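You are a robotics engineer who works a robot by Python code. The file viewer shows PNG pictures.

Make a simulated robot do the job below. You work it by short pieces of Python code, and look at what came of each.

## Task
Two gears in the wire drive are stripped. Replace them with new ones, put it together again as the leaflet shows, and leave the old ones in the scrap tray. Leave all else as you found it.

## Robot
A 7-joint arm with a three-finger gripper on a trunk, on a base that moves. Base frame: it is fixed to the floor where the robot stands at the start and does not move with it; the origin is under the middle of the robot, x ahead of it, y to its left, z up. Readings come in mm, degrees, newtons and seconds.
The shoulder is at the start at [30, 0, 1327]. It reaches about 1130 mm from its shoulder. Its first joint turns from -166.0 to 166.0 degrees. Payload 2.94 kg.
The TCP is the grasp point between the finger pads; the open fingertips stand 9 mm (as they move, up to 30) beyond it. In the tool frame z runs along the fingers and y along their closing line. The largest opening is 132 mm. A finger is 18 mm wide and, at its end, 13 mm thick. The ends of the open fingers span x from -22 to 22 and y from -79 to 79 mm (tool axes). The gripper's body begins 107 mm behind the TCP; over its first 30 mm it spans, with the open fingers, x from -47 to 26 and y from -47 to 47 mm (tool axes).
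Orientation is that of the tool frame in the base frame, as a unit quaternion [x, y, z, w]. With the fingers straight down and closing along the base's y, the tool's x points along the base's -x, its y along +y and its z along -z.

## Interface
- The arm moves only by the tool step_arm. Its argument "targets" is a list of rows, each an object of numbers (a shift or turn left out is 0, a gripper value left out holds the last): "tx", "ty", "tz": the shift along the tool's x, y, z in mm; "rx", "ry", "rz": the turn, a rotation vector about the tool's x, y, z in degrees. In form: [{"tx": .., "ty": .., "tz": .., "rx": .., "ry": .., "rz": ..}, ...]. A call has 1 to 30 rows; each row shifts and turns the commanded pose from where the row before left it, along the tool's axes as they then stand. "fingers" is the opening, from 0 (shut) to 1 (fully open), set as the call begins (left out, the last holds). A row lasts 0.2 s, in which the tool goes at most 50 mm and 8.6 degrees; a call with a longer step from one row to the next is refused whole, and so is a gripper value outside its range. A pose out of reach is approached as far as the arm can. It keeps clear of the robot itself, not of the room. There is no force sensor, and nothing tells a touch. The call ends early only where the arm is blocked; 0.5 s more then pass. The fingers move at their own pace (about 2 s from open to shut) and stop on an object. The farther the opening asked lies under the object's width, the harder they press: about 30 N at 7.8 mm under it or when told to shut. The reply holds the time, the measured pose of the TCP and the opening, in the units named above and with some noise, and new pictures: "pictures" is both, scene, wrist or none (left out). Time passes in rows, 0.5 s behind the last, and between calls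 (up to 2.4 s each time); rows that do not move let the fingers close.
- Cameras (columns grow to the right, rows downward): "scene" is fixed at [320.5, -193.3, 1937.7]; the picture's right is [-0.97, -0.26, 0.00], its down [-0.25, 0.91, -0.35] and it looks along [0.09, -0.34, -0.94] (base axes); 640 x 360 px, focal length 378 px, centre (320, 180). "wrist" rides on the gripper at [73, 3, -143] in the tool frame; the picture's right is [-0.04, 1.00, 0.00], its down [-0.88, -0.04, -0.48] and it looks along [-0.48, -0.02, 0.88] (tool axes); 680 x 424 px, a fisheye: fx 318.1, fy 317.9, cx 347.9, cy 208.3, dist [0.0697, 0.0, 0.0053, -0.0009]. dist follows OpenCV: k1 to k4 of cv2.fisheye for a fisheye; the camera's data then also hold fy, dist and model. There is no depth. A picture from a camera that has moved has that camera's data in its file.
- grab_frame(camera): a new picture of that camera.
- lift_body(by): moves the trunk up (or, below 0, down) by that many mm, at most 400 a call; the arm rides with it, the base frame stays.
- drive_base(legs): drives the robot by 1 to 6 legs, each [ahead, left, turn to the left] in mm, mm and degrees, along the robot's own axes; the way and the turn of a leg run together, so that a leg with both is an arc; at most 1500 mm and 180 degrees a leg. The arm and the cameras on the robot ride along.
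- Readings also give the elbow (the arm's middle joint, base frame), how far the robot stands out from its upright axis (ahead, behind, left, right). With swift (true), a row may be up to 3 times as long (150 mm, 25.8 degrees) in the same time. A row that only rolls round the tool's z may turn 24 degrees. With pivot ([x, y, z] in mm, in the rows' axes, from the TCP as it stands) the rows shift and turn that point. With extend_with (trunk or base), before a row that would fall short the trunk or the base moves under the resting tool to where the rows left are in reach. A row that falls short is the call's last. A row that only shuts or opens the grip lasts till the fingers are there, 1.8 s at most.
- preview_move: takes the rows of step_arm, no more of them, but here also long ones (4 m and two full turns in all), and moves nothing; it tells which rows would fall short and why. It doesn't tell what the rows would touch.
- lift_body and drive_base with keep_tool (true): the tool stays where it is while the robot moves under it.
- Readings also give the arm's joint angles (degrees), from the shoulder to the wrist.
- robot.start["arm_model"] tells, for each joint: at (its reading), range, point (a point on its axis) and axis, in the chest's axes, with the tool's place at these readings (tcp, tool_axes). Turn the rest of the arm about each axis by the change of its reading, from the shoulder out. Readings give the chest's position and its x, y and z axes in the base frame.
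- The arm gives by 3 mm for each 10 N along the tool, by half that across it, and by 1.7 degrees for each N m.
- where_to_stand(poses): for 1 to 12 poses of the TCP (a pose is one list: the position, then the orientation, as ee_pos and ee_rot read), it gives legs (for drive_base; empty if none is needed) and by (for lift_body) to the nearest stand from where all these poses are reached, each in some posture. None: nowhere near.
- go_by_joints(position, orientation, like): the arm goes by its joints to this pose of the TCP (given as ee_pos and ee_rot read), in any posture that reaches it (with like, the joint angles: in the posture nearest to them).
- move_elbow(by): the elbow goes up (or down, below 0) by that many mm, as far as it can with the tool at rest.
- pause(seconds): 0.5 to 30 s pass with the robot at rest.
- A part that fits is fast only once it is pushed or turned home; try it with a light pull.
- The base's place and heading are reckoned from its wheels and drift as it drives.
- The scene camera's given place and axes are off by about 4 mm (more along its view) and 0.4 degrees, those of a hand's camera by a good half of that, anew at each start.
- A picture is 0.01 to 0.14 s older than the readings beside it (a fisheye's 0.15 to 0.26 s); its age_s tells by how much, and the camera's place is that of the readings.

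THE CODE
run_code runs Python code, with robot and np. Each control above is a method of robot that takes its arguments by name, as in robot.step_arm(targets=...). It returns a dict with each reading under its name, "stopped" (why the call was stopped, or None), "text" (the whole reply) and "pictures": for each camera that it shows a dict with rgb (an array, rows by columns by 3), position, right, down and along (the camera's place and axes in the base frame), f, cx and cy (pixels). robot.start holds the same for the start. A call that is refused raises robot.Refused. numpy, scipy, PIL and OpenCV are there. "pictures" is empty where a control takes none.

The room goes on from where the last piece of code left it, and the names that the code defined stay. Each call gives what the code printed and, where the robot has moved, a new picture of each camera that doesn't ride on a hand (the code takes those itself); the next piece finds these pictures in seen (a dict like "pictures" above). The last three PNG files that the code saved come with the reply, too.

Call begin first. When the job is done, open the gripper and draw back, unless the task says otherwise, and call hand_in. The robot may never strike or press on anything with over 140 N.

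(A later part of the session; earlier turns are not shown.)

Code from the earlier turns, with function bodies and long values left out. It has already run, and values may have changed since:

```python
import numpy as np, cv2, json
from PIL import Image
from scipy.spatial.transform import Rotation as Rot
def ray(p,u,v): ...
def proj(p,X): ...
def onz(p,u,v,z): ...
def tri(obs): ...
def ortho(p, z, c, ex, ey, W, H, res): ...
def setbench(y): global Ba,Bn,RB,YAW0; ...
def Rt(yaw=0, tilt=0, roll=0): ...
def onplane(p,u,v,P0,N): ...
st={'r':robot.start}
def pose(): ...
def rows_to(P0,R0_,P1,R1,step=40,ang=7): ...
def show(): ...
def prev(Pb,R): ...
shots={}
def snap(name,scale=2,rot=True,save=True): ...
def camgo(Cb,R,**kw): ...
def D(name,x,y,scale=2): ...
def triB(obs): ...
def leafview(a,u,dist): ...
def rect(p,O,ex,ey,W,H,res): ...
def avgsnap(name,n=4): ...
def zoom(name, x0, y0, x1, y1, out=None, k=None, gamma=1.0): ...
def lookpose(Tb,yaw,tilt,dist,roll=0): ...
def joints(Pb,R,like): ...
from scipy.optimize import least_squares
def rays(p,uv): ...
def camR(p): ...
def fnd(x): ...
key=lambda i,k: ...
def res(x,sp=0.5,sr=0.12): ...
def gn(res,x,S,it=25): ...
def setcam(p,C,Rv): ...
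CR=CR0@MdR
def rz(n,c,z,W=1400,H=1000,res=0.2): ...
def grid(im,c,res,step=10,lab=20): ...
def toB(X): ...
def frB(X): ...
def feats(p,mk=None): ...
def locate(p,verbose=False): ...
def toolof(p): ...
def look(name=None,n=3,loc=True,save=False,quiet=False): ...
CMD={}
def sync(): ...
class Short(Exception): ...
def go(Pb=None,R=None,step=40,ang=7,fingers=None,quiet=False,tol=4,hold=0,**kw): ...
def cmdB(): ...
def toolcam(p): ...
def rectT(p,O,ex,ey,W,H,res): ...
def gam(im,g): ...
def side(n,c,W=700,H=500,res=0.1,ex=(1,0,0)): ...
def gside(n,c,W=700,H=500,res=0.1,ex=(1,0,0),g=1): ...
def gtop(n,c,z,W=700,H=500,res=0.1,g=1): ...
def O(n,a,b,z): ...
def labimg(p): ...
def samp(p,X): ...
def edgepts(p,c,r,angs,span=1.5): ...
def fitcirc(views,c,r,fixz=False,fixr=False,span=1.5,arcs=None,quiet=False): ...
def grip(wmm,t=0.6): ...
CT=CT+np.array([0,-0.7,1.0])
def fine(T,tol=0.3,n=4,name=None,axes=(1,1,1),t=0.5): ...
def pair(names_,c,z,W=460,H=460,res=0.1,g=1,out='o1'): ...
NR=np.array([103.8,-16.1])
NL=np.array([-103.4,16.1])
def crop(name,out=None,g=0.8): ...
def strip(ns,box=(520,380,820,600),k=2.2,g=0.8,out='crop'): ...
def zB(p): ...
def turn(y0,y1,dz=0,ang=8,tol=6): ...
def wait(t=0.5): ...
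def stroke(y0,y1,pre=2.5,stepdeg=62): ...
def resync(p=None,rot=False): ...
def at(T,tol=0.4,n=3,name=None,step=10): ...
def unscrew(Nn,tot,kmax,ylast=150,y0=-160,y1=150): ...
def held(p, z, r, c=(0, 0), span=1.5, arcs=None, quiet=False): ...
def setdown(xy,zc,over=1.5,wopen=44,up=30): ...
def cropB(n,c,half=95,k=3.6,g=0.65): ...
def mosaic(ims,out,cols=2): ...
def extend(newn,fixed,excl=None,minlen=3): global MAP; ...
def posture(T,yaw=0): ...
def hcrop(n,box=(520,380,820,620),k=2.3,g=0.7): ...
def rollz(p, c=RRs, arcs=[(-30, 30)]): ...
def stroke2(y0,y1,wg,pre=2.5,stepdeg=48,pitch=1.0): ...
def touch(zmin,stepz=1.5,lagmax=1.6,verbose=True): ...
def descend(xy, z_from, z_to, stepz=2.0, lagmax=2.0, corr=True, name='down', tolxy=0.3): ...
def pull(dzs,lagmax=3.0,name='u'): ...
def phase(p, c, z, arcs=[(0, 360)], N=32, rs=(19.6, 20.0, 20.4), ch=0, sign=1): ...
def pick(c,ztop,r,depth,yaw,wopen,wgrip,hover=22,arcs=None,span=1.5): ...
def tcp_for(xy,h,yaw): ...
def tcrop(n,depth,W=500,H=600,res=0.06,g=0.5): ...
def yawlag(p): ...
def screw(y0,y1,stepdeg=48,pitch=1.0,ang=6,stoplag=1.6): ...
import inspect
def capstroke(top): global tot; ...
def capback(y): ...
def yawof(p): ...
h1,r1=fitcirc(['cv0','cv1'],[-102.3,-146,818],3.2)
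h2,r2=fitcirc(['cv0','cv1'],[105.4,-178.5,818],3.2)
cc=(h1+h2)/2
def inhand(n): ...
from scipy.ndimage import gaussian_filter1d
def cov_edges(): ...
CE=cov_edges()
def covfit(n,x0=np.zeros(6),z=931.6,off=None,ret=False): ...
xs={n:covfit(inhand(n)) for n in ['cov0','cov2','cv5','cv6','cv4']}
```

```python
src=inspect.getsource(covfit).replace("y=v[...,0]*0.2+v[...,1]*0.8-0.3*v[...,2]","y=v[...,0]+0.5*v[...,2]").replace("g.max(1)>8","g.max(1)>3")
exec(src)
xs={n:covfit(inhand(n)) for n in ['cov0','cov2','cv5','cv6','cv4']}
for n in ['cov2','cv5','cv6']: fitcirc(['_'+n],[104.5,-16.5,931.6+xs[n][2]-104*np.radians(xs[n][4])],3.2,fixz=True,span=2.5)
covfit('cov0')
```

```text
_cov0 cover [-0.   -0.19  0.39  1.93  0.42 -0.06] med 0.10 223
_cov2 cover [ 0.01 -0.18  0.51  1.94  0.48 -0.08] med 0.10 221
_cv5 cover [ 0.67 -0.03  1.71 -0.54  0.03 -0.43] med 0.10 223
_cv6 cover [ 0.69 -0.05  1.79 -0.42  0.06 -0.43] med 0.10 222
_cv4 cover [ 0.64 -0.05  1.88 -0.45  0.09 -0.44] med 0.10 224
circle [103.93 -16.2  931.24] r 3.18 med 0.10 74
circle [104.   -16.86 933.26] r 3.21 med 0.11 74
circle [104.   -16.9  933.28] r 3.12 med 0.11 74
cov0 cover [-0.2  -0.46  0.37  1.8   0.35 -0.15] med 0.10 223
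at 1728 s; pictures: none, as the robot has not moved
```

```python
import io,contextlib
def cstate(n):
    with contextlib.redirect_stdout(io.StringIO()):
        xh=covfit(inhand(n),[0.67,0,1.7,0,0,-0.43])
    P,Rm=shots[n]['tool'];dR=RB.T@(Rm@Rt(-90).T)@RB
    cen=toB(P)+dR@(np.array([0,0,931.6-952.5])+xh[:3]);rot=Rot.from_matrix(dR@Rot.from_rotvec(xh[3:],degrees=True).as_matrix()).as_rotvec(degrees=True)
    print('  ',n,'inhand',xh,'world',cen,rot,'lag %.1f'%(toB(P)[2]-cmdB()[2]),shots[n].get('nin'))
    return cen,rot,xh
cyaw=-90.0
def calign(z,n=4,tol=0.25):
    global cyaw
    for i in range(n):
        wait();look('cw',n=3,quiet=True);cen,rot,xh=cstate('cw')
        e=np.array([0.05,-0.15,z])-cen;ey=-0.05-rot[2]
        if np.abs(e[:2]).max()<tol and abs(ey)<0.1 and abs(e[2])<1: break
        assert np.abs(e[:2]).max()<3
        if i<n-1:
            cyaw+=0.8*ey;go(cmdB()+0.8*e,Rt(cyaw),step=3,quiet=True,tol=7)
go(cmdB()+[0,0,-10],step=4,quiet=True,tol=7)
calign(949.5,n=6)
Image.fromarray(shots['cw']['rgb']).rotate(180).resize((1360,848),Image.LANCZOS).save('cw.png')
```

```text
cw inhand [ 0.71 -0.05  1.77 -0.47  0.04 -0.44] world [  0.41   0.42 953.28] [-0.66  0.27 -0.16] lag -2.6 78
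   cw inhand [ 0.74 -0.05  1.69 -0.43  0.03 -0.43] world [  0.15   0.24 950.81] [-0.64  0.26 -0.15] lag -1.9 80
   cw inhand [ 0.74 -0.07  1.7  -0.38  0.04 -0.44] world [  0.26  -1.13 949.21] [-0.52  0.24 -0.14] lag -2.5 81
   cw inhand [ 0.76 -0.04  1.57 -0.49  0.   -0.42] world [  0.21   0.63 949.32] [-0.72  0.25  0.37] lag -2.5 72
   cw inhand [ 0.75 -0.04  1.63 -0.33 -0.01 -0.41] world [ -0.27   0.31 949.46] [-0.68  0.24 -0.13] lag -2.6 82
   cw inhand [ 0.75 -0.07  1.68 -0.46  0.03 -0.44] world [ -0.13  -1.03 949.1 ] [-0.73  0.23 -0.13] lag -3.0 80
at 1734 s; pictures: scene, cw.png
```

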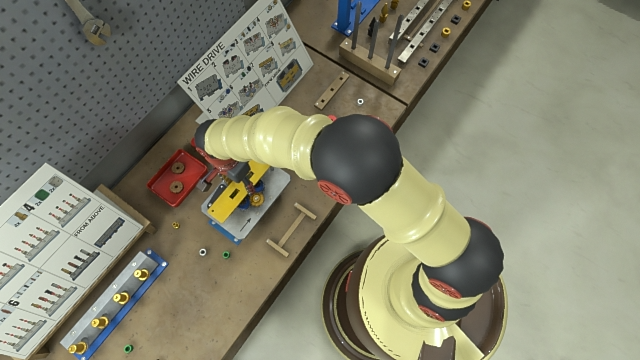

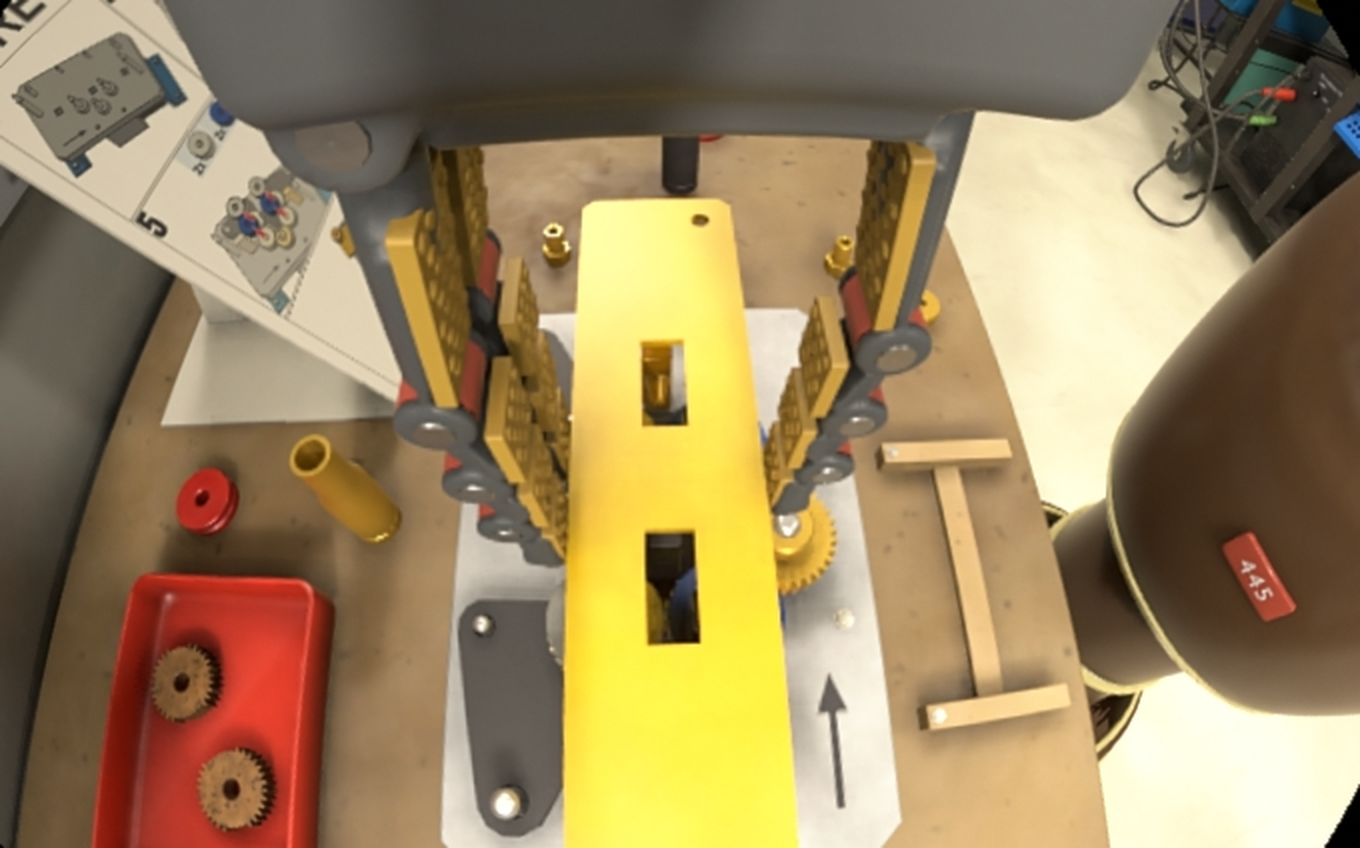

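```python
def cdown(n,dz=1.5,off=-2.6):
    for i in range(n):
        with contextlib.redirect_stdout(io.StringIO()): cen,rot,xh=cstate('cw')
        e=np.array([0.05,-0.15])-cen[:2]
        go(cmdB()+[*np.clip(0.5*e,-0.5,0.5),-dz],step=1.5,quiet=True,tol=9);wait();look('cw',n=3,quiet=True);cen,rot,xh=cstate('cw')
        lag=zB(shots['cw'])-cmdB()[2]-off
        if lag>1.4 or abs(xh[4])>0.6: print('contact',lag);return False
    return True
cdown(5)
strip(['cw'],box=(560,160,800,300),k=4)
```

```text
cw inhand [ 0.76 -0.06  1.64 -0.45  0.03 -0.43] world [  0.63  -0.48 948.21] [-0.77  0.22 -0.16] lag -2.4 82
   cw inhand [ 0.72 -0.04  1.76 -0.38  0.03 -0.41] world [  0.34   0.22 946.18] [-0.69  0.24 -0.12] lag -3.0 85
   cw inhand [ 0.76 -0.05  1.64 -0.43  0.03 -0.42] world [ -0.3   -0.47 944.6 ] [-0.7   0.24 -0.14] lag -3.0 74
   cw inhand [ 0.75 -0.03  1.71 -0.43  0.04 -0.42] world [ -0.15  -0.54 942.54] [-0.71  0.25 -0.14] lag -3.6 74
   cw inhand [ 0.77 -0.02  1.62 -0.67  0.05 -0.42] world [  0.22  -0.25 941.41] [-1.    0.25 -0.16] lag -3.1 83
at 1740 s; pictures: scene, crop.png
```

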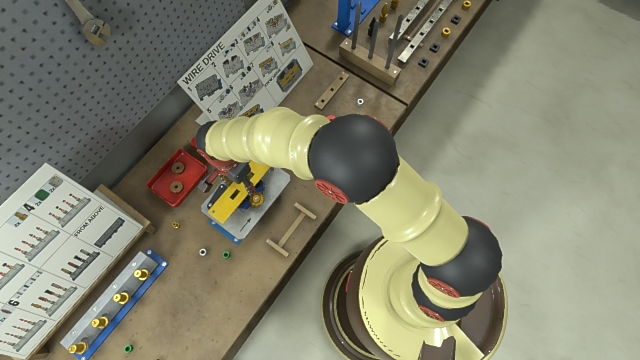

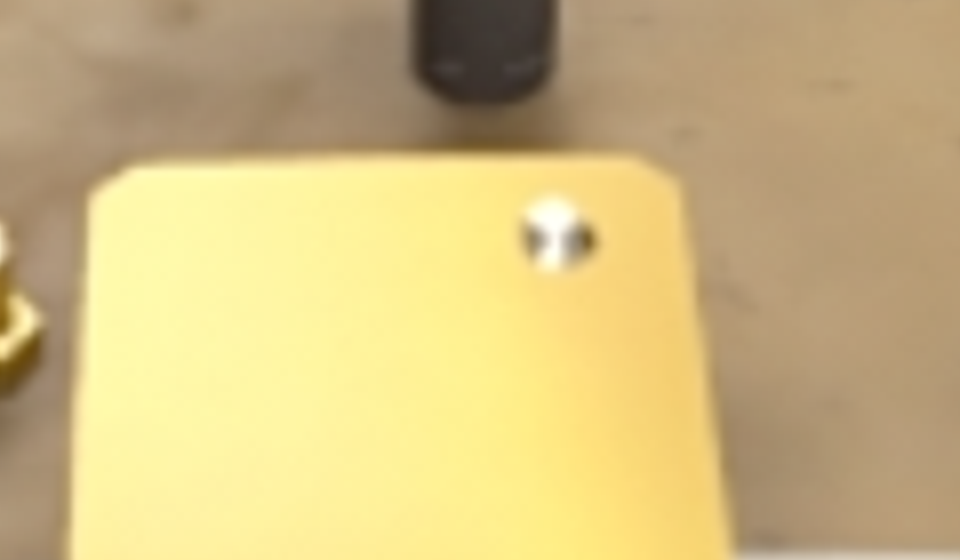

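```python
cdown(6,dz=2.0,off=-3.0)
strip(['cw'],box=(380,100,1000,848),k=1.2)
```

```text
cw inhand [ 0.78 -0.04  1.63 -0.48  0.04 -0.43] world [  0.13  -0.42 940.05] [-0.78  0.28 -0.14] lag -2.5 74
   cw inhand [ 0.73 -0.04  1.75 -0.56  0.07 -0.42] world [  0.45  -0.26 937.34] [-0.83  0.28 -0.13] lag -3.3 71
   cw inhand [ 0.76 -0.04  1.69 -0.49  0.07 -0.42] world [  0.03  -0.41 936.03] [-0.83  0.27 -0.15] lag -2.6 73
   cw inhand [ 0.71 -0.03  1.71 -0.52  0.05 -0.41] world [ -0.42   0.57 933.52] [-0.84  0.25 -0.15] lag -3.1 66
   cw inhand [ 0.71 -0.04  1.72 -0.16 -0.01 -0.39] world [ -0.11   0.26 932.05] [-0.45  0.09 -0.11] lag -2.6 66
   cw inhand [ 0.7  -0.05  1.71 -0.16 -0.03 -0.38] world [ -0.23   0.26 932.07] [-0.44  0.04 -0.12] lag -0.6 76
contact 2.424002376621388
at 1747 s; pictures: scene, crop.png
```

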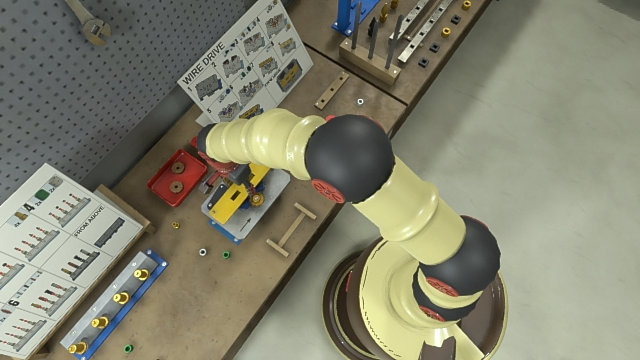

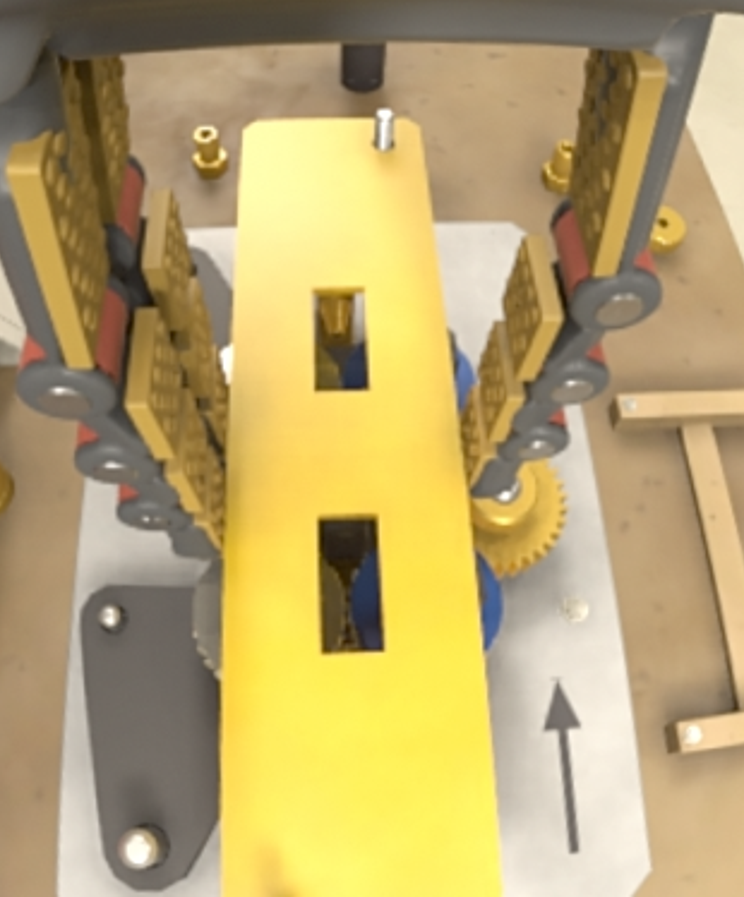

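```python
go(cmdB()+[0,0,1.5],step=1.5,quiet=True,tol=9)
grip(72);go(cmdB()+[0,0,50],step=10,quiet=True)
go([0,-20,1010],Rt(0),step=20);grip(100);wait();look('cs',n=3,save=True);covfit('cs')
grip(44)
go([174.6,-172.25,1000],Rt(0),step=25);go([174.6,-172.25,900],step=25);wait();look('nn',n=3,save=True)
n1,r=fitcirc(['nn'],[174.6,-172.25,814.8],13,fixz=True,span=2.5)
n2,r=fitcirc(['nn'],[252.3,-172.8,814.8],13,fixz=True,span=2.5)
```

```text
grip 72 -> 72.2
go [  -0.  -20. 1010.] err [-0.39  1.57 -3.6 ] [-0.17  0.32  0.75] w 72.2 j [0.5, 45.4, 2.6] t 1753.9
grip 100 -> 100.2
look cs tool [  -0.52  -19.56 1006.73] -cmd [-0.52  0.44 -3.27] [-0.4   0.26  0.24] n 316 283 sd 0.18
cs cover [-0.51 -0.38 -0.41  1.36 -0.11 -0.03] med 0.19 204
grip 44 -> 43.4
go [ 174.6  -172.25 1000.  ] err [ 3.22  2.22 -4.1 ] [-0.15  0.2   0.28] w 43.4 j [0.4, 37.7, -21.0] t 1760.5
go [ 174.6  -172.25  900.  ] err [ 0.65  0.81 -4.3 ] [-0.15  0.2   0.28] w 43.4 j [0.4, 24.8, -20.9] t 1761.9
look nn tool [ 174.71 -170.5   896.1 ] -cmd [ 0.11  1.75 -3.9 ] [-0.2   0.17  0.24] n 50 41 sd 0.38
circle [ 174.71 -172.62  814.8 ] r 12.69 med 0.10 74
circle [ 252.59 -172.81  814.8 ] r 12.79 med 0.09 74
at 1762 s; pictures: scene, cs.png, nn.png
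```

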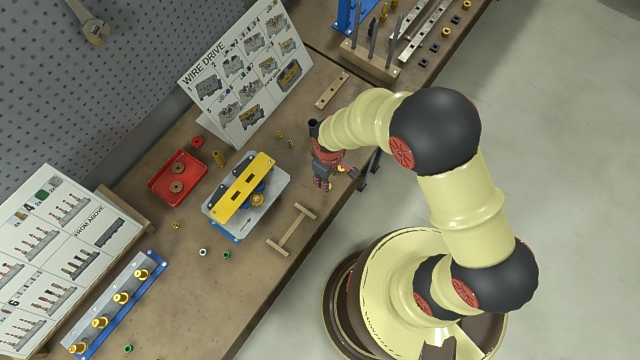

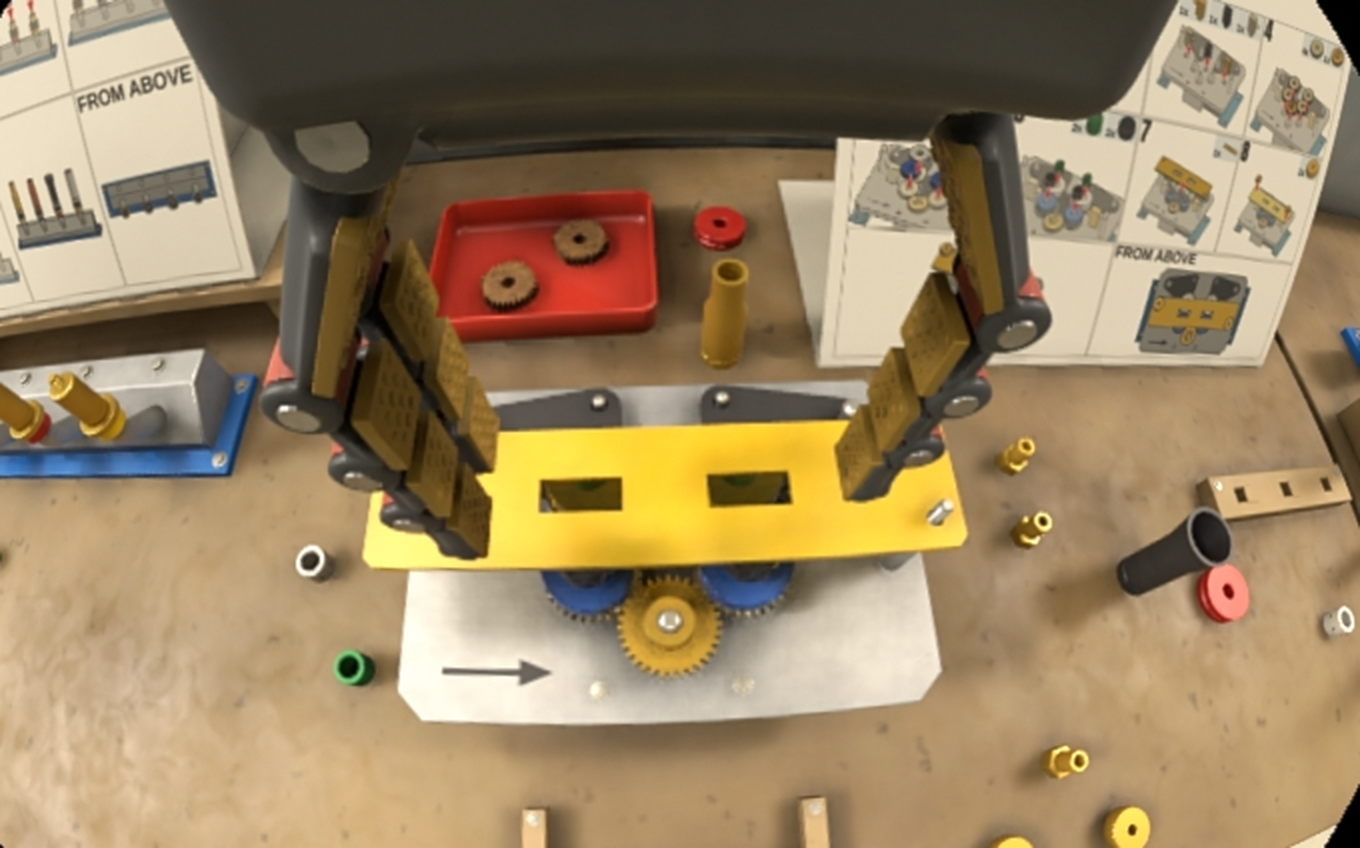

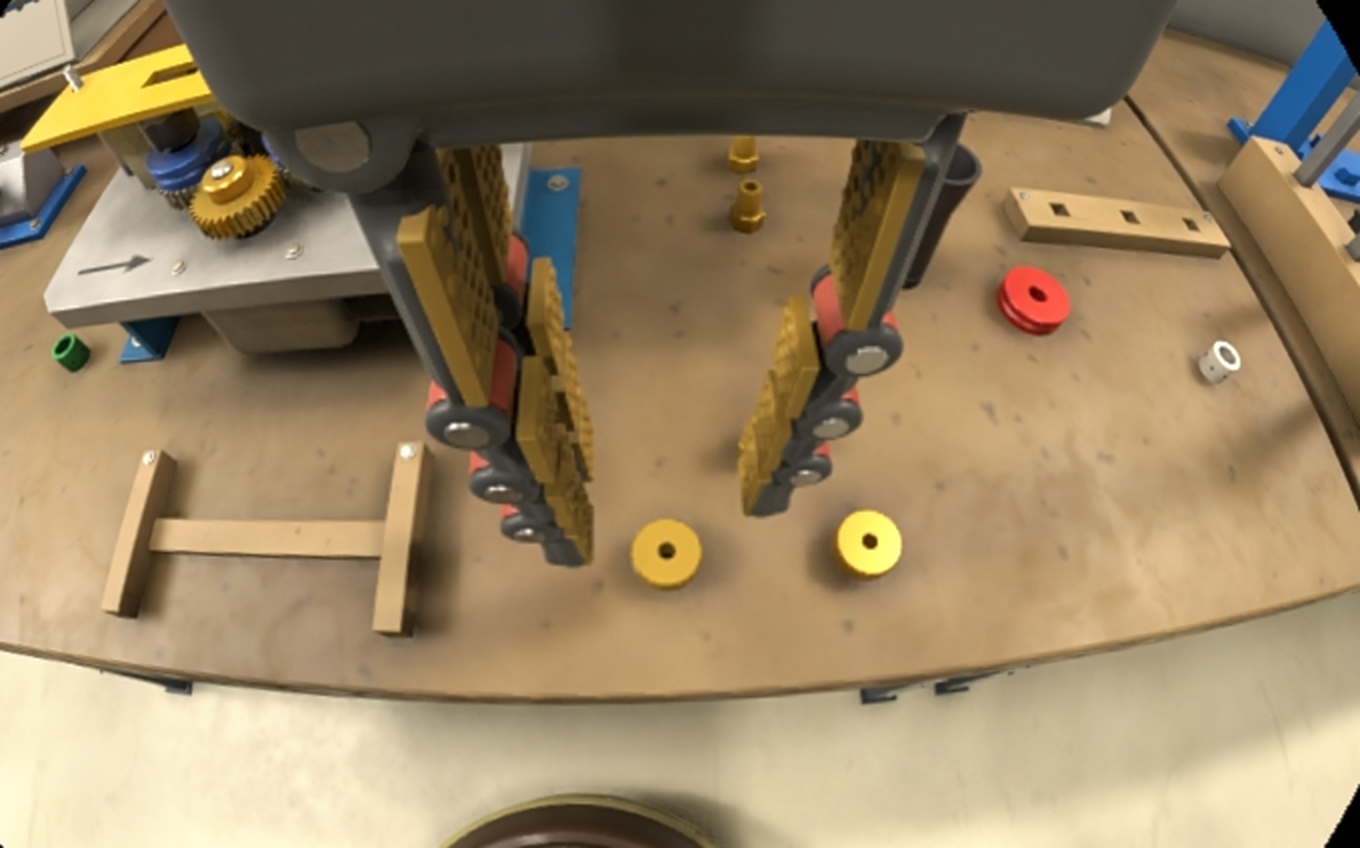

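```python
resync(shots['nn'])
dep=pick(n1,814.8,12.8,19.2,0,44,16);print(dep)
assert 24<st['r']['width']<27.5
go(cmdB()+[0,0,30],step=8,quiet=True);wait();p=look('nh',n=4)
h,r=held(p,dep,12.8);h2,r2=held(p,dep,3.2)
strip(['pk0','nh'],box=(520,380,820,600),k=2.2)
```

```text
grip 44 -> 43.4
  pick err [ 0.51 -0.14 -0.62] r 13.09 [ 0.1  -0.39] 19
  pick err [0.09 0.09 0.38] r 12.94 [ 0.13 -0.23] 16
  pick err [-0.19  0.04 -0.39] r 13.10 [ 0.13 -0.53] 17
grip 16 -> 25.6
look pk0 tool [ 175.16 -173.27  833.85] -cmd [ 0.05 -0.55  0.35] [-0.27  0.21  0.27] n 20 14 sd 0.53
19.05202041935297
look nh tool [ 174.73 -172.6   863.96] -cmd [-0.38  0.12  0.45] [-0.29  0.2   0.26] n 26 19 sd 0.48
held x -0.96 y 0.16 r 12.54
held x -0.88 y 0.08 r 3.14
at 1772 s; pictures: scene, crop.png
```

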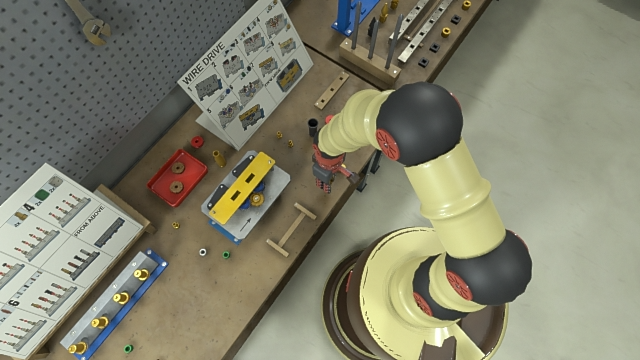

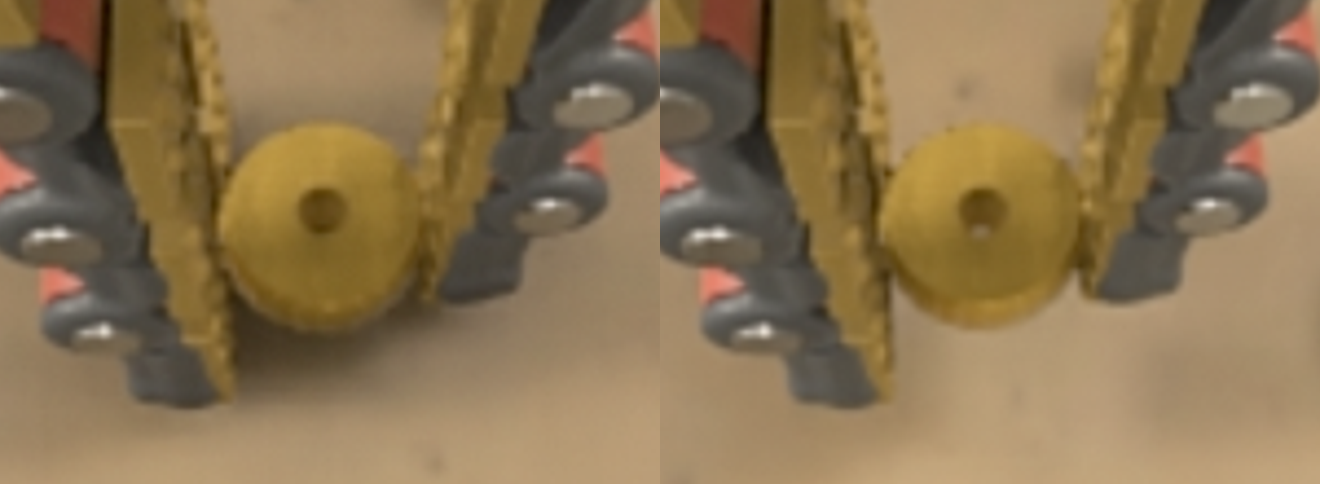

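```python
held(shots['n5'],zB(shots['n5'])-945.4,3.2);print(toB(shots['n5']['tool'][0]),yawof(shots['n5']))
h=0.5*(h+h2)
go([*cmdB()[:2],1000],step=25,quiet=True);T=tcp_for(NR,h,0);print(T)
go([*T,1000],step=20);resync()
p=at([*T,980],tol=0.35,n=5,name='na',step=6)
p,lag=descend(T,cmdB()[2],963,stepz=2.0,lagmax=1.5)
strip(['na','down'],box=(520,380,820,600),k=2.2)
```

```text
held x -0.16 y 0.61 r 3.33
[104.12 -16.03 964.18] 0.0
[103.92 -17.02]
go [ 103.92  -17.02 1000.  ] err [ 1.98  0.   -1.5 ] [-0.18  0.32  0.28] w 25.6 j [0.4, 44.9, -8.0] t 1776.4
look None tool [104.   -16.67 999.1 ] -cmd [ 0.09  0.35 -0.9 ] [-0.33  0.24  0.22] n 211 176 sd 0.24
  fine err [ 0.72  1.02 -0.38] n 153 sd 0.23
  fine err [-0.47  0.33 -0.47] n 163 sd 0.23
  fine err [-0.17 -0.38  0.37] n 163 sd 0.24
  fine err [ 0.34  0.09 -0.58] n 163 sd 0.23
  fine err [0.05 0.24 0.19] n 166 sd 0.22
  start [103.85 -17.18 979.79] off -0.02
  z 977.47 lag -0.32 [0.21 0.01] 164 w 25.6
  z 975.37 lag -0.42 [-0.25 -0.19] 166 w 25.6
  z 973.63 lag -0.16 [ 0.26 -0.12] 161 w 25.6
  z 971.46 lag -0.33 [ 0.2  -0.05] 163 w 25.6
  z 969.40 lag -0.40 [-0.07  0.42] 138 w 25.6
  z 967.60 lag -0.19 [-0.18  0.35] 149 w 25.6
  z 967.56 lag 1.77 [-0.12  0.27] 143 w 25.6
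at 1791 s; pictures: scene, crop.png
```

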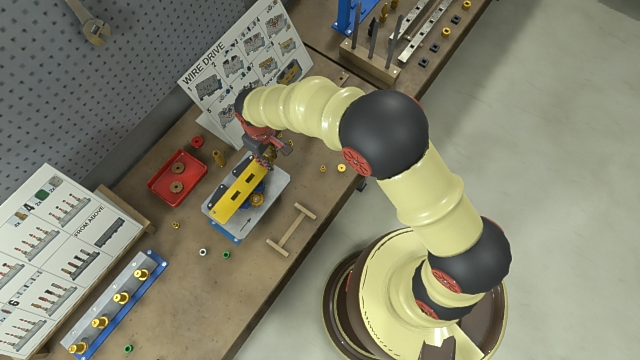

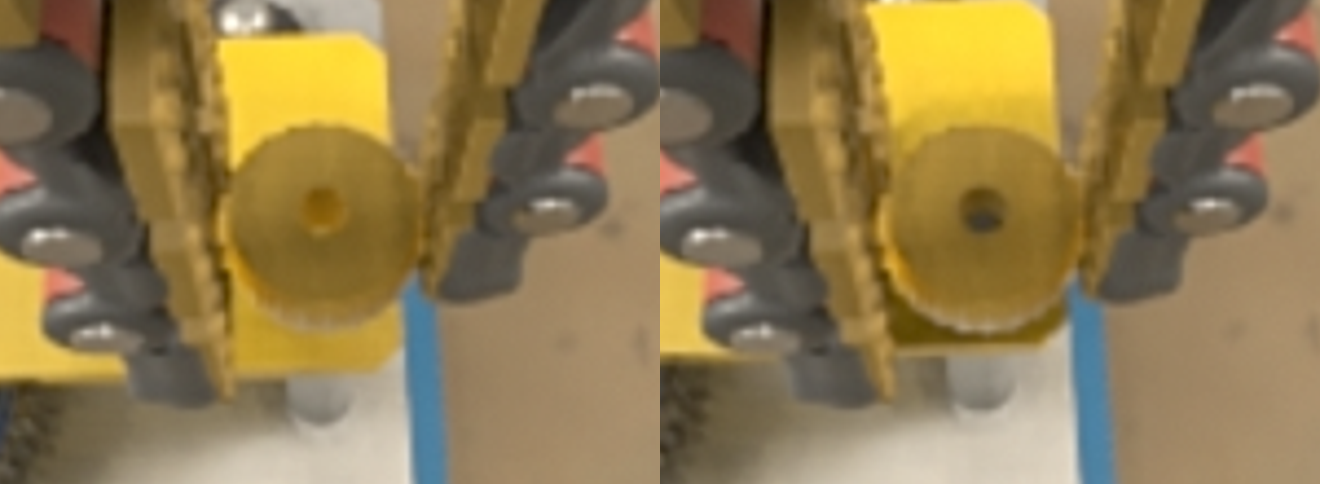

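```python
def nscrew(xy,h,y0,y1,stepdeg=52,stoplag=0.75):
    p=look('s0',n=2,quiet=True);z0=zB(p)
    ys=np.linspace(y0,y1,max(1,int(round(abs(y1-y0)/stepdeg)))+1)
    for a,b in zip(ys[:-1],ys[1:]):
        d=tcp_for(xy,h,b)-tcp_for(xy,h,a)
        go(cmdB()+[*d,(b-a)/360],Rt(b),ang=6,quiet=True,tol=7);wait();p=look('s1',n=2,quiet=True);yl=yawlag(p)
        print('  yaw %.0f'%b,'dz %.2f'%(zB(p)-z0),toB(p['tool'][0]),'push %.1f'%(zB(p)-cmdB()[2]),'yawlag %.2f'%yl,'w',st['r']['width'],p.get('nin'))
        if yl>stoplag: return b
    return y1
def nback(xy,y,y0,top):
    grip(40);resync()
    go([*xy,top+19.3+1.0],step=3,quiet=True)
    names=[]
    for i,yy in enumerate([y,(y+y0)/2,y0]):
        if i: turn(yp,yy)
        yp=yy;wait();look('m%d'%i,n=2,quiet=True);names.append('m%d'%i)
    c,r=fitcirc(names,[*xy,top],3.2,span=1.2)
    return c
def nstroke(xy,top,y0,y1):
    at([*xy,top+19.2],tol=0.45,step=4)
    w=grip(16);assert 24<w<27.5
    p=look('g',n=2,quiet=True);CMD['P']=p['tool'][0].copy()
    c=cmdB();c[:2]=0.5*(c[:2]+xy);c[2]-=0.8;go(c,step=1.5,quiet=True);wait()
    return nscrew(xy,(0,0),y0,y1)
NR=np.array(NR[:2]);NL=np.array(NL[:2])
y=nscrew(NR,h,0,-160,stoplag=1.0);ntot=-y
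c=nback(NR,y,150,948.0)
```

```text
yaw -53 dz -0.21 [102.87 -16.45 967.36] push 1.7 yawlag 0.46 w 25.6 43
  yaw -107 dz -0.40 [103.08 -15.76 967.17] push 1.7 yawlag 0.56 w 25.6 155
  yaw -160 dz -0.49 [103.67 -15.2  967.08] push 1.7 yawlag 0.30 w 25.6 96
grip 40 -> 39.5
look None tool [103.91 -15.17 965.34] -cmd [ 0.43  0.81 -0.03] [-0.08  0.05  0.29] n 108 84 sd 0.36
circle [103.97 -15.95 947.95] r 3.16 med 0.10 207
at 1813 s; pictures: scene
```

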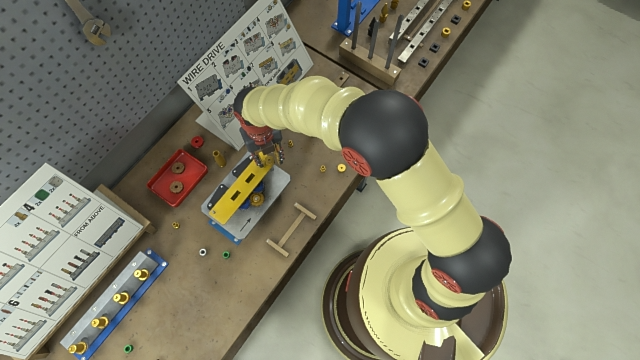

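```python
top=c[2]
for i in range(3):
    y=nstroke(NR,top,150,-160);ntot+=150-y;print('ntot',ntot)
    if y>-160 or yawlag(shots['s1'])>0.75: print('tight?');break
    c=nback(NR,y,150,top-0.86);top=c[2]
```

```text
fine err [-0.51  0.44 -0.25] n 44 sd 0.52
  fine err [0.15 0.5  0.38] n 43 sd 0.50
  fine err [-0.11 -0.69  0.03] n 44 sd 0.51
grip 16 -> 25.7
  yaw 98 dz 0.24 [103.54 -15.72 967.38] push 1.1 yawlag 0.45 w 25.7 99
  yaw 47 dz 0.06 [103.7  -15.62 967.21] push 1.1 yawlag 0.34 w 25.7 201
  yaw -5 dz -0.19 [104.01 -15.65 966.96] push 1.0 yawlag 0.48 w 25.7 114
  yaw -57 dz -0.37 [104.17 -15.99 966.78] push 1.0 yawlag 0.36 w 25.7 44
  yaw -108 dz -0.63 [103.96 -16.35 966.51] push 0.8 yawlag 0.33 w 25.7 171
  yaw -160 dz -0.60 [103.72 -15.93 966.55] push 1.0 yawlag 0.28 w 25.7 88
ntot 470
grip 40 -> 39.7
look None tool [103.25 -15.6  966.69] -cmd [-0.32  0.55  1.16] [0.04 0.24 0.3 ] n 119 92 sd 0.34
circle [103.9  -15.8  947.37] r 3.17 med 0.19 218
  fine err [-0.44  0.17 -0.01] n 41 sd 0.51
grip 16 -> 25.6
  yaw 98 dz 0.34 [103.77 -15.74 966.87] push 1.4 yawlag 0.34 w 25.6 105
  yaw 47 dz 0.05 [103.77 -15.64 966.57] push 1.2 yawlag 0.19 w 25.6 197
  yaw -5 dz -0.23 [104.01 -15.86 966.3 ] push 1.1 yawlag 0.27 w 25.6 126
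  yaw -57 dz -0.40 [104.15 -15.99 966.12] push 1.1 yawlag 0.35 w 25.6 34
  yaw -108 dz -0.61 [103.85 -16.27 965.91] push 1.0 yawlag 0.52 w 25.6 161
  yaw -160 dz -0.65 [103.87 -16.09 965.88] push 1.1 yawlag 0.58 w 25.6 81
ntot 780
grip 40 -> 39.8
look None tool [104.39 -16.16 965.34] -cmd [ 0.56 -0.17  0.56] [-0.05  0.32  0.59] n 111 84 sd 0.34
circle [103.85 -15.88 946.33] r 3.21 med 0.20 218
  fine err [-0.38  0.4  -0.37] n 45 sd 0.49
grip 16 -> 25.8
  yaw 98 dz 0.18 [103.49 -16.15 966.22] push 1.1 yawlag 0.57 w 25.8 99
  yaw 47 dz -0.02 [103.43 -15.87 966.02] push 1.1 yawlag 0.47 w 25.8 201
  yaw -5 dz -0.25 [103.8  -15.58 965.79] push 1.0 yawlag 0.46 w 25.8 113
  yaw -57 dz -0.58 [104.21 -15.79 965.46] push 0.8 yawlag 0.29 w 25.8 36
  yaw -108 dz -0.62 [104.13 -16.09 965.42] push 0.9 yawlag 0.42 w 25.8 174
  yaw -160 dz -0.68 [104.   -16.15 965.36] push 1.0 yawlag 0.34 w 25.8 81
ntot 1090
grip 40 -> 39.4
look None tool [103.23 -16.1  964.87] -cmd [-0.59 -0.    0.48] [-0.31 -0.04  0.31] n 106 87 sd 0.35
circle [104.04 -15.93 945.28] r 3.29 med 0.09 213
at 1913 s; pictures: scene
```

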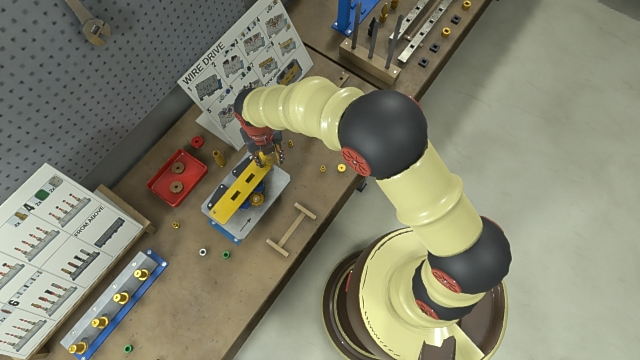

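```python
def tighten(xy,top,y0,nmax=10,stepd=15):
    at([*xy,top+19.3],tol=0.45,step=4)
    w=grip(16);assert 24<w<27.5
    p=look('g',n=2,quiet=True);CMD['P']=p['tool'][0].copy()
    c=cmdB();c[:2]=0.5*(c[:2]+xy);c[2]-=0.5;go(c,step=1.5,quiet=True);wait();p=look('t0',n=2)
    y=y0;cnt=0
    for i in range(1,nmax+1):
        turn(y,y-stepd,ang=3);y-=stepd;wait();p=look('t1',n=2,quiet=True)
        print(y,'yawlag %.2f'%yawlag(p),toB(p['tool'][0]),st['r']['width'],p.get('nin'))
        cnt=cnt+1 if yawlag(p)>0.72 else 0
        if cnt>=3 or yawlag(p)>2: break
    return y
y=tighten(NR,945.4,150)
```

```text
fine err [-0.83  0.02 -0.08] n 49 sd 0.48
  fine err [ 0.28 -0.12 -0.19] n 46 sd 0.50
grip 16 -> 25.5
look t0 tool [103.44 -15.92 964.32] -cmd [-0.19  0.09  0.57] [-0.25  0.26  0.35] n 59 44 sd 0.49
135 yawlag 0.74 [103.46 -15.61 964.28] 25.5 48
120 yawlag 0.69 [103.66 -15.77 964.65] 25.5 46
105 yawlag 0.63 [103.54 -15.72 964.46] 25.5 76
90 yawlag 0.71 [103.96 -15.67 964.52] 25.5 150
75 yawlag 0.68 [104.35 -16.05 964.4 ] 25.5 208
60 yawlag 0.84 [103.97 -16.3  964.43] 25.5 250
45 yawlag 0.83 [103.91 -16.65 964.27] 25.5 180
30 yawlag 0.86 [103.74 -16.61 964.28] 25.5 168
at 1933 s; pictures: scene
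```

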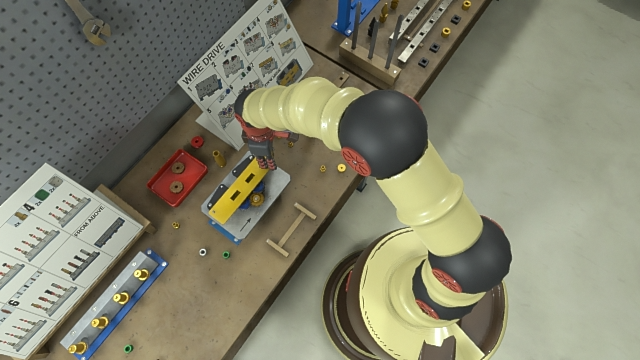

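```python
for i in range(4):
    turn(y,y-15,ang=3);y-=15;wait();p=look('t1',n=2,quiet=True);print(y,'yawlag %.2f'%yawlag(p),toB(p['tool'][0]),st['r']['width'],p.get('nin'))
turn(y,y+0.5,ang=2);y+=0.5;resync()
ok,b0=pull([1.5,3.0],lagmax=3.5)
go(b0,step=1.5,quiet=True,tol=6);wait()
grip(40);resync();go([*NR,966],step=3,quiet=True)
names=[]
for i,yy in enumerate([-45,-60,-110,-160]):
    turn(y,yy);y=yy;wait();p=look('m%d'%i,n=3,quiet=True);names.append('m%d'%i);print('free yawlag %.2f'%yawlag(p))
turn(y,60);wait();look('m4',n=3,quiet=True);turn(60,0);y=0;wait();look('m5',n=3,quiet=True)
fitcirc(names+['m4','m5'],[*NR,945.3],3.2,span=1.2)
fitcirc(['n0','n1','n2','n3'],[*NR,945.3],3.2,span=1.2)
print(toB(shots['n3']['tool'][0]),toB(shots['m5']['tool'][0]))
fitcirc(['n3'],[*NR,945.4],3.2,span=1.2,fixz=True);fitcirc(['m5'],[*NR,945.4],3.2,span=1.2,fixz=True)
strip(['n3','m5'],box=(520,380,820,600),k=2.4)
```

```text
15 yawlag 0.58 [103.58 -16.2  964.21] 25.5 232
0 yawlag 0.61 [104.11 -16.2  964.36] 25.5 157
-15 yawlag 0.69 [103.33 -16.78 964.26] 25.5 126
-30 yawlag 0.52 [103.51 -16.23 964.3 ] 25.9 113
look None tool [103.49 -16.32 964.34] -cmd [-0.14 -0.3   0.59] [-0.19  0.28  0.35] n 147 120 sd 0.33
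look u0 tool [103.53 -16.24 964.39] -cmd [0.05 0.08 0.05] [-0.21  0.29  0.34] n 149 121 sd 0.33
  moved [-0.2  -0.02 -0.06] lag 1.6 25.9
  moved [-0.11 -0.12 -0.04] lag 3.0 25.9
grip 40 -> 40.0
look None tool [102.45 -16.02 964.79] -cmd [-1.08  0.22  0.4 ] [-0.32  0.2   0.32] n 154 135 sd 0.32
free yawlag 0.39
free yawlag 0.35
free yawlag 0.63
free yawlag 0.63
circle [103.7  -15.78 944.96] r 3.26 med 0.11 406
circle [103.54 -15.93 945.38] r 3.25 med 0.10 290
[104.12 -15.89 965.72] [104.42 -16.24 965.24]
circle [103.59 -15.96 945.4 ] r 3.26 med 0.10 74
circle [103.65 -16.03 945.4 ] r 3.24 med 0.09 74
at 1963 s; pictures: scene, crop.png
```

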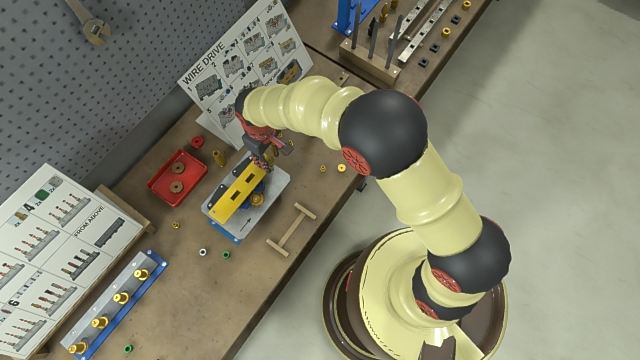

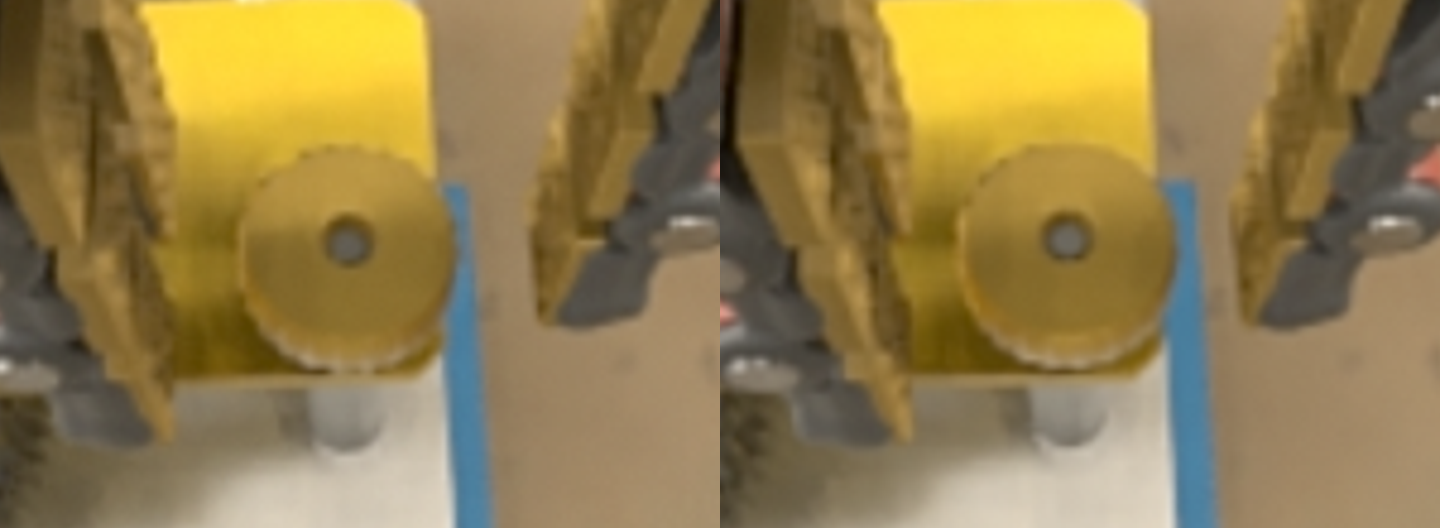

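```python
def knurl(xy,top,y0,n=8,stepd=3,regrip=True):
    if regrip:
        at([*xy,top+19.3],tol=0.45,step=4)
        w=grip(16);assert 24<w<27.5
        p=look('g',n=2,quiet=True);CMD['P']=p['tool'][0].copy();go(cmdB()-[0,0,0.4],quiet=True)
    y=y0;rows=[]
    for i in range(n+1):
        if i: turn(y,y-stepd,ang=3);y-=stepd
        wait();p=look('kn',n=4,quiet=True);print(y,'yawlag %.2f'%yawlag(p),'z %.2f'%zB(p),end=' | ')
        dep=zB(p)-top;hh,_=held(p,dep,3.2,quiet=True)
        th=np.radians(np.arange(-80,80,0.16))[None,:];zz=dep+np.linspace(-3,12,60)[:,None]
        X=np.stack([hh[0]+13*np.cos(th)+0*zz,hh[1]-13*np.sin(th)+0*zz,zz+0*th],-1)
        m=proj(toolcam(p),X).astype(np.float32);rows.append(cv2.remap(p['rgb'],m[...,0],m[...,1],cv2.INTER_CUBIC))
    im=np.vstack(rows).astype(np.float32);im=np.clip(128+3*(im-cv2.GaussianBlur(im,(0,0),sigmaX=40,sigmaY=0.5)),0,255)
    Image.fromarray(im.astype(np.uint8)).save('knurl.png')
    return y
y=knurl(NR,945.2,0,n=10)
```

```text
fine err [-1.14  0.23  0.83] n 144 sd 0.22
  fine err [ 0.44 -0.12 -0.35] n 152 sd 0.21
grip 16 -> 25.6
0 yawlag 0.78 z 965.04 | -3 yawlag 1.21 z 964.93 | -6 yawlag 0.89 z 964.85 | -9 yawlag 1.14 z 964.92 | -12 yawlag 0.79 z 964.80 | -15 yawlag 0.96 z 964.57 | -18 yawlag 1.24 z 964.70 | -21 yawlag 0.91 z 964.71 | -24 yawlag 0.87 z 964.72 | -27 yawlag 1.10 z 964.76 | -30 yawlag 0.99 z 964.62 |
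at 1979 s; pictures: scene, knurl.png
```

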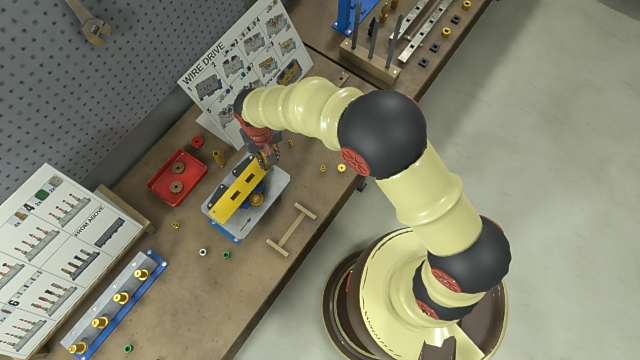

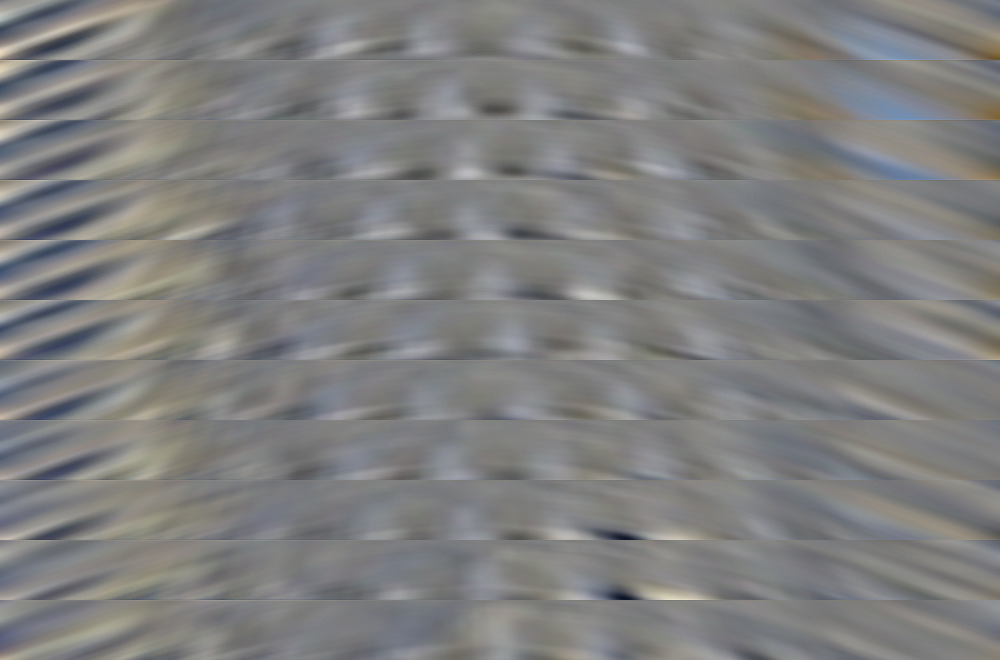

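```python
turn(y,y+0.7,ang=2);grip(44);resync();go(cmdB()+[0,0,36],step=10,quiet=True)
go([252.6,-172.8,1000],Rt(0),step=25);go([252.6,-172.8,900],step=25);wait();look('nn',n=3);resync(shots['nn'])
n2,r=fitcirc(['nn'],[252.6,-172.8,814.8],12.8,fixz=True,span=2.5)
assert abs(r-12.8)<0.5
dep=pick(n2,814.8,12.8,19.2,0,44,16);print(dep)
assert 24<st['r']['width']<27.5
go(cmdB()+[0,0,30],step=8,quiet=True);wait();p=look('nh',n=4)
h,r=held(p,dep,12.8);h2,r2=held(p,dep,3.2)
strip(['pk0','nh'],box=(520,380,820,600),k=2.2)
```

```text
grip 44 -> 43.4
look None tool [103.36 -15.7  964.33] -cmd [-0.55  0.54 -0.3 ] [-0.4   0.24  0.42] n 140 120 sd 0.32
go [ 252.6 -172.8 1000. ] err [ 2.18  0.8  -1.5 ] [0.05 0.36 0.75] w 43.4 j [0.5, 39.5, -31.2] t 1985.4
go [ 252.6 -172.8  900. ] err [ 2.35  0.65 -1.6 ] [-0.15  0.2   0.62] w 43.4 j [0.6, 27.3, -31.4] t 1986.7
look nn tool [ 252.25 -172.93  900.11] -cmd [-0.35 -0.13  0.11] [-0.06  0.19  0.65] n 32 22 sd 0.50
circle [ 252.24 -172.73  814.8 ] r 12.69 med 0.09 74
grip 44 -> 43.4
  pick err [-0.2  -1.67 -0.66] r 13.23 [-0.06 -0.59] 15
  pick err [ 0.39 -0.61 -0.36] r 13.14 [ 0.39 -0.54] 13
  pick err [-1.57  0.43 -0.21] r 12.92 [ 0.02 -0.25] 15
  pick err [-0.11 -0.33  0.35] r 13.03 [ 0.17 -0.52] 15
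grip 16 -> 25.3
look pk0 tool [ 252.47 -172.48  833.39] -cmd [1.35 1.73 0.37] [-0.05  0.26  0.67] n 22 16 sd 0.56
18.588967634747974
look nh tool [ 252.05 -172.81  862.72] -cmd [ 0.93  1.39 -0.3 ] [-0.01  0.24  0.66] n 21 18 sd 0.50
held x -0.17 y 0.54 r 12.57
held x -0.04 y 0.63 r 3.11
at 1999 s; pictures: scene, crop.png
```

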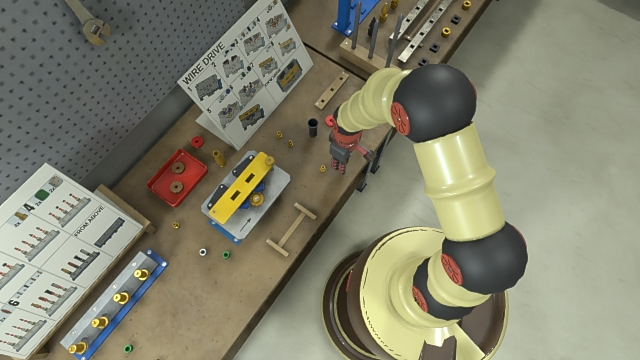

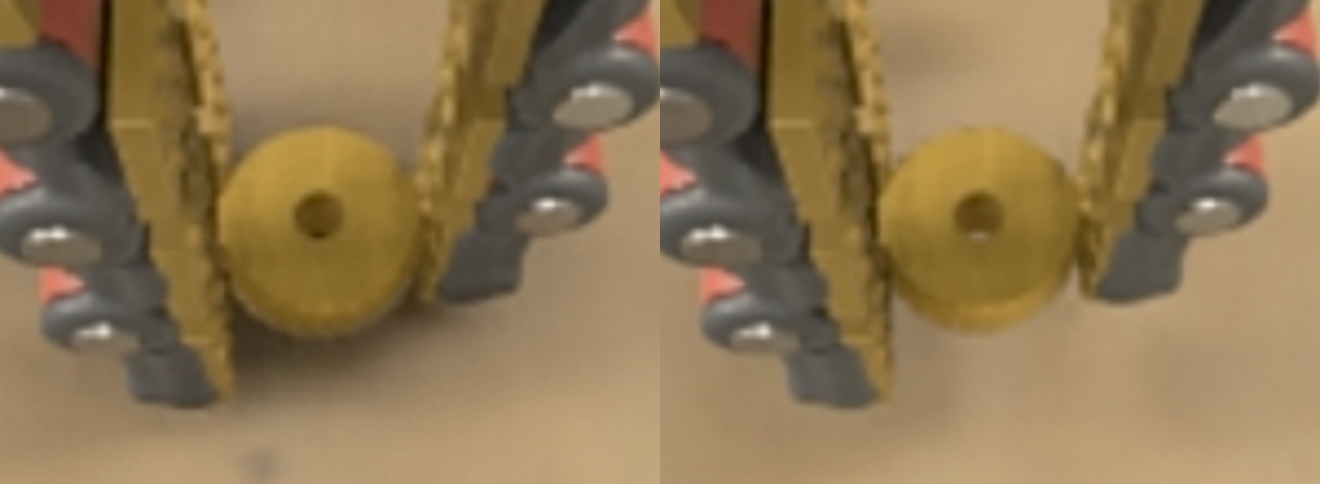

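```python
h=0.5*(h+h2)
go([*cmdB()[:2],1010],step=25,quiet=True);T=tcp_for(NL,h,0);print(T)
go([*T,1010],step=25,tol=7);resync()
p=at([*T,980],tol=0.35,n=5,name='na',step=6)
p,lag=descend(T,cmdB()[2],963,stepz=2.0,lagmax=1.5)
strip(['na','down'],box=(520,380,820,600),k=2.2)
```

```text
[-102.81   16.  ]
go [-102.81   16.   1010.  ] err [ 1.15 -1.06 -0.5 ] [-0.15  0.2   0.62] w 25.3 j [0.4, 48.6, 12.7] t 2004.8
look None tool [-102.41   14.2  1009.98] -cmd [ 0.41 -1.8  -0.02] [-0.07  0.27  0.67] n 176 160 sd 0.25
  fine err [-0.19  0.95 -1.62] n 181 sd 0.21
  fine err [ 0.4   0.26 -0.08] n 182 sd 0.21
  fine err [-0.23 -0.67 -0.14] n 191 sd 0.21
  fine err [-0.76  0.11  0.58] n 192 sd 0.20
  fine err [0.39 0.42 0.14] n 176 sd 0.21
  start [-103.28   15.6   980.1 ] off 0.24
  z 978.13 lag 0.04 [-0.58 -0.29] 190 w 25.3
  z 976.36 lag 0.26 [-0.69 -0.18] 197 w 25.3
  z 974.31 lag 0.21 [0.26 0.39] 190 w 25.3
  z 972.36 lag 0.26 [-0.04  0.47] 184 w 25.3
  z 969.84 lag -0.26 [ 0.29 -0.17] 187 w 25.3
  z 967.50 lag -0.59 [-0.5  -0.04] 182 w 25.3
  z 967.43 lag 1.34 [-0.42 -0.06] 182 w 25.3
  z 967.45 lag 3.35 [-0.4  -0.08] 197 w 25.3
at 2022 s; pictures: scene, crop.png
```

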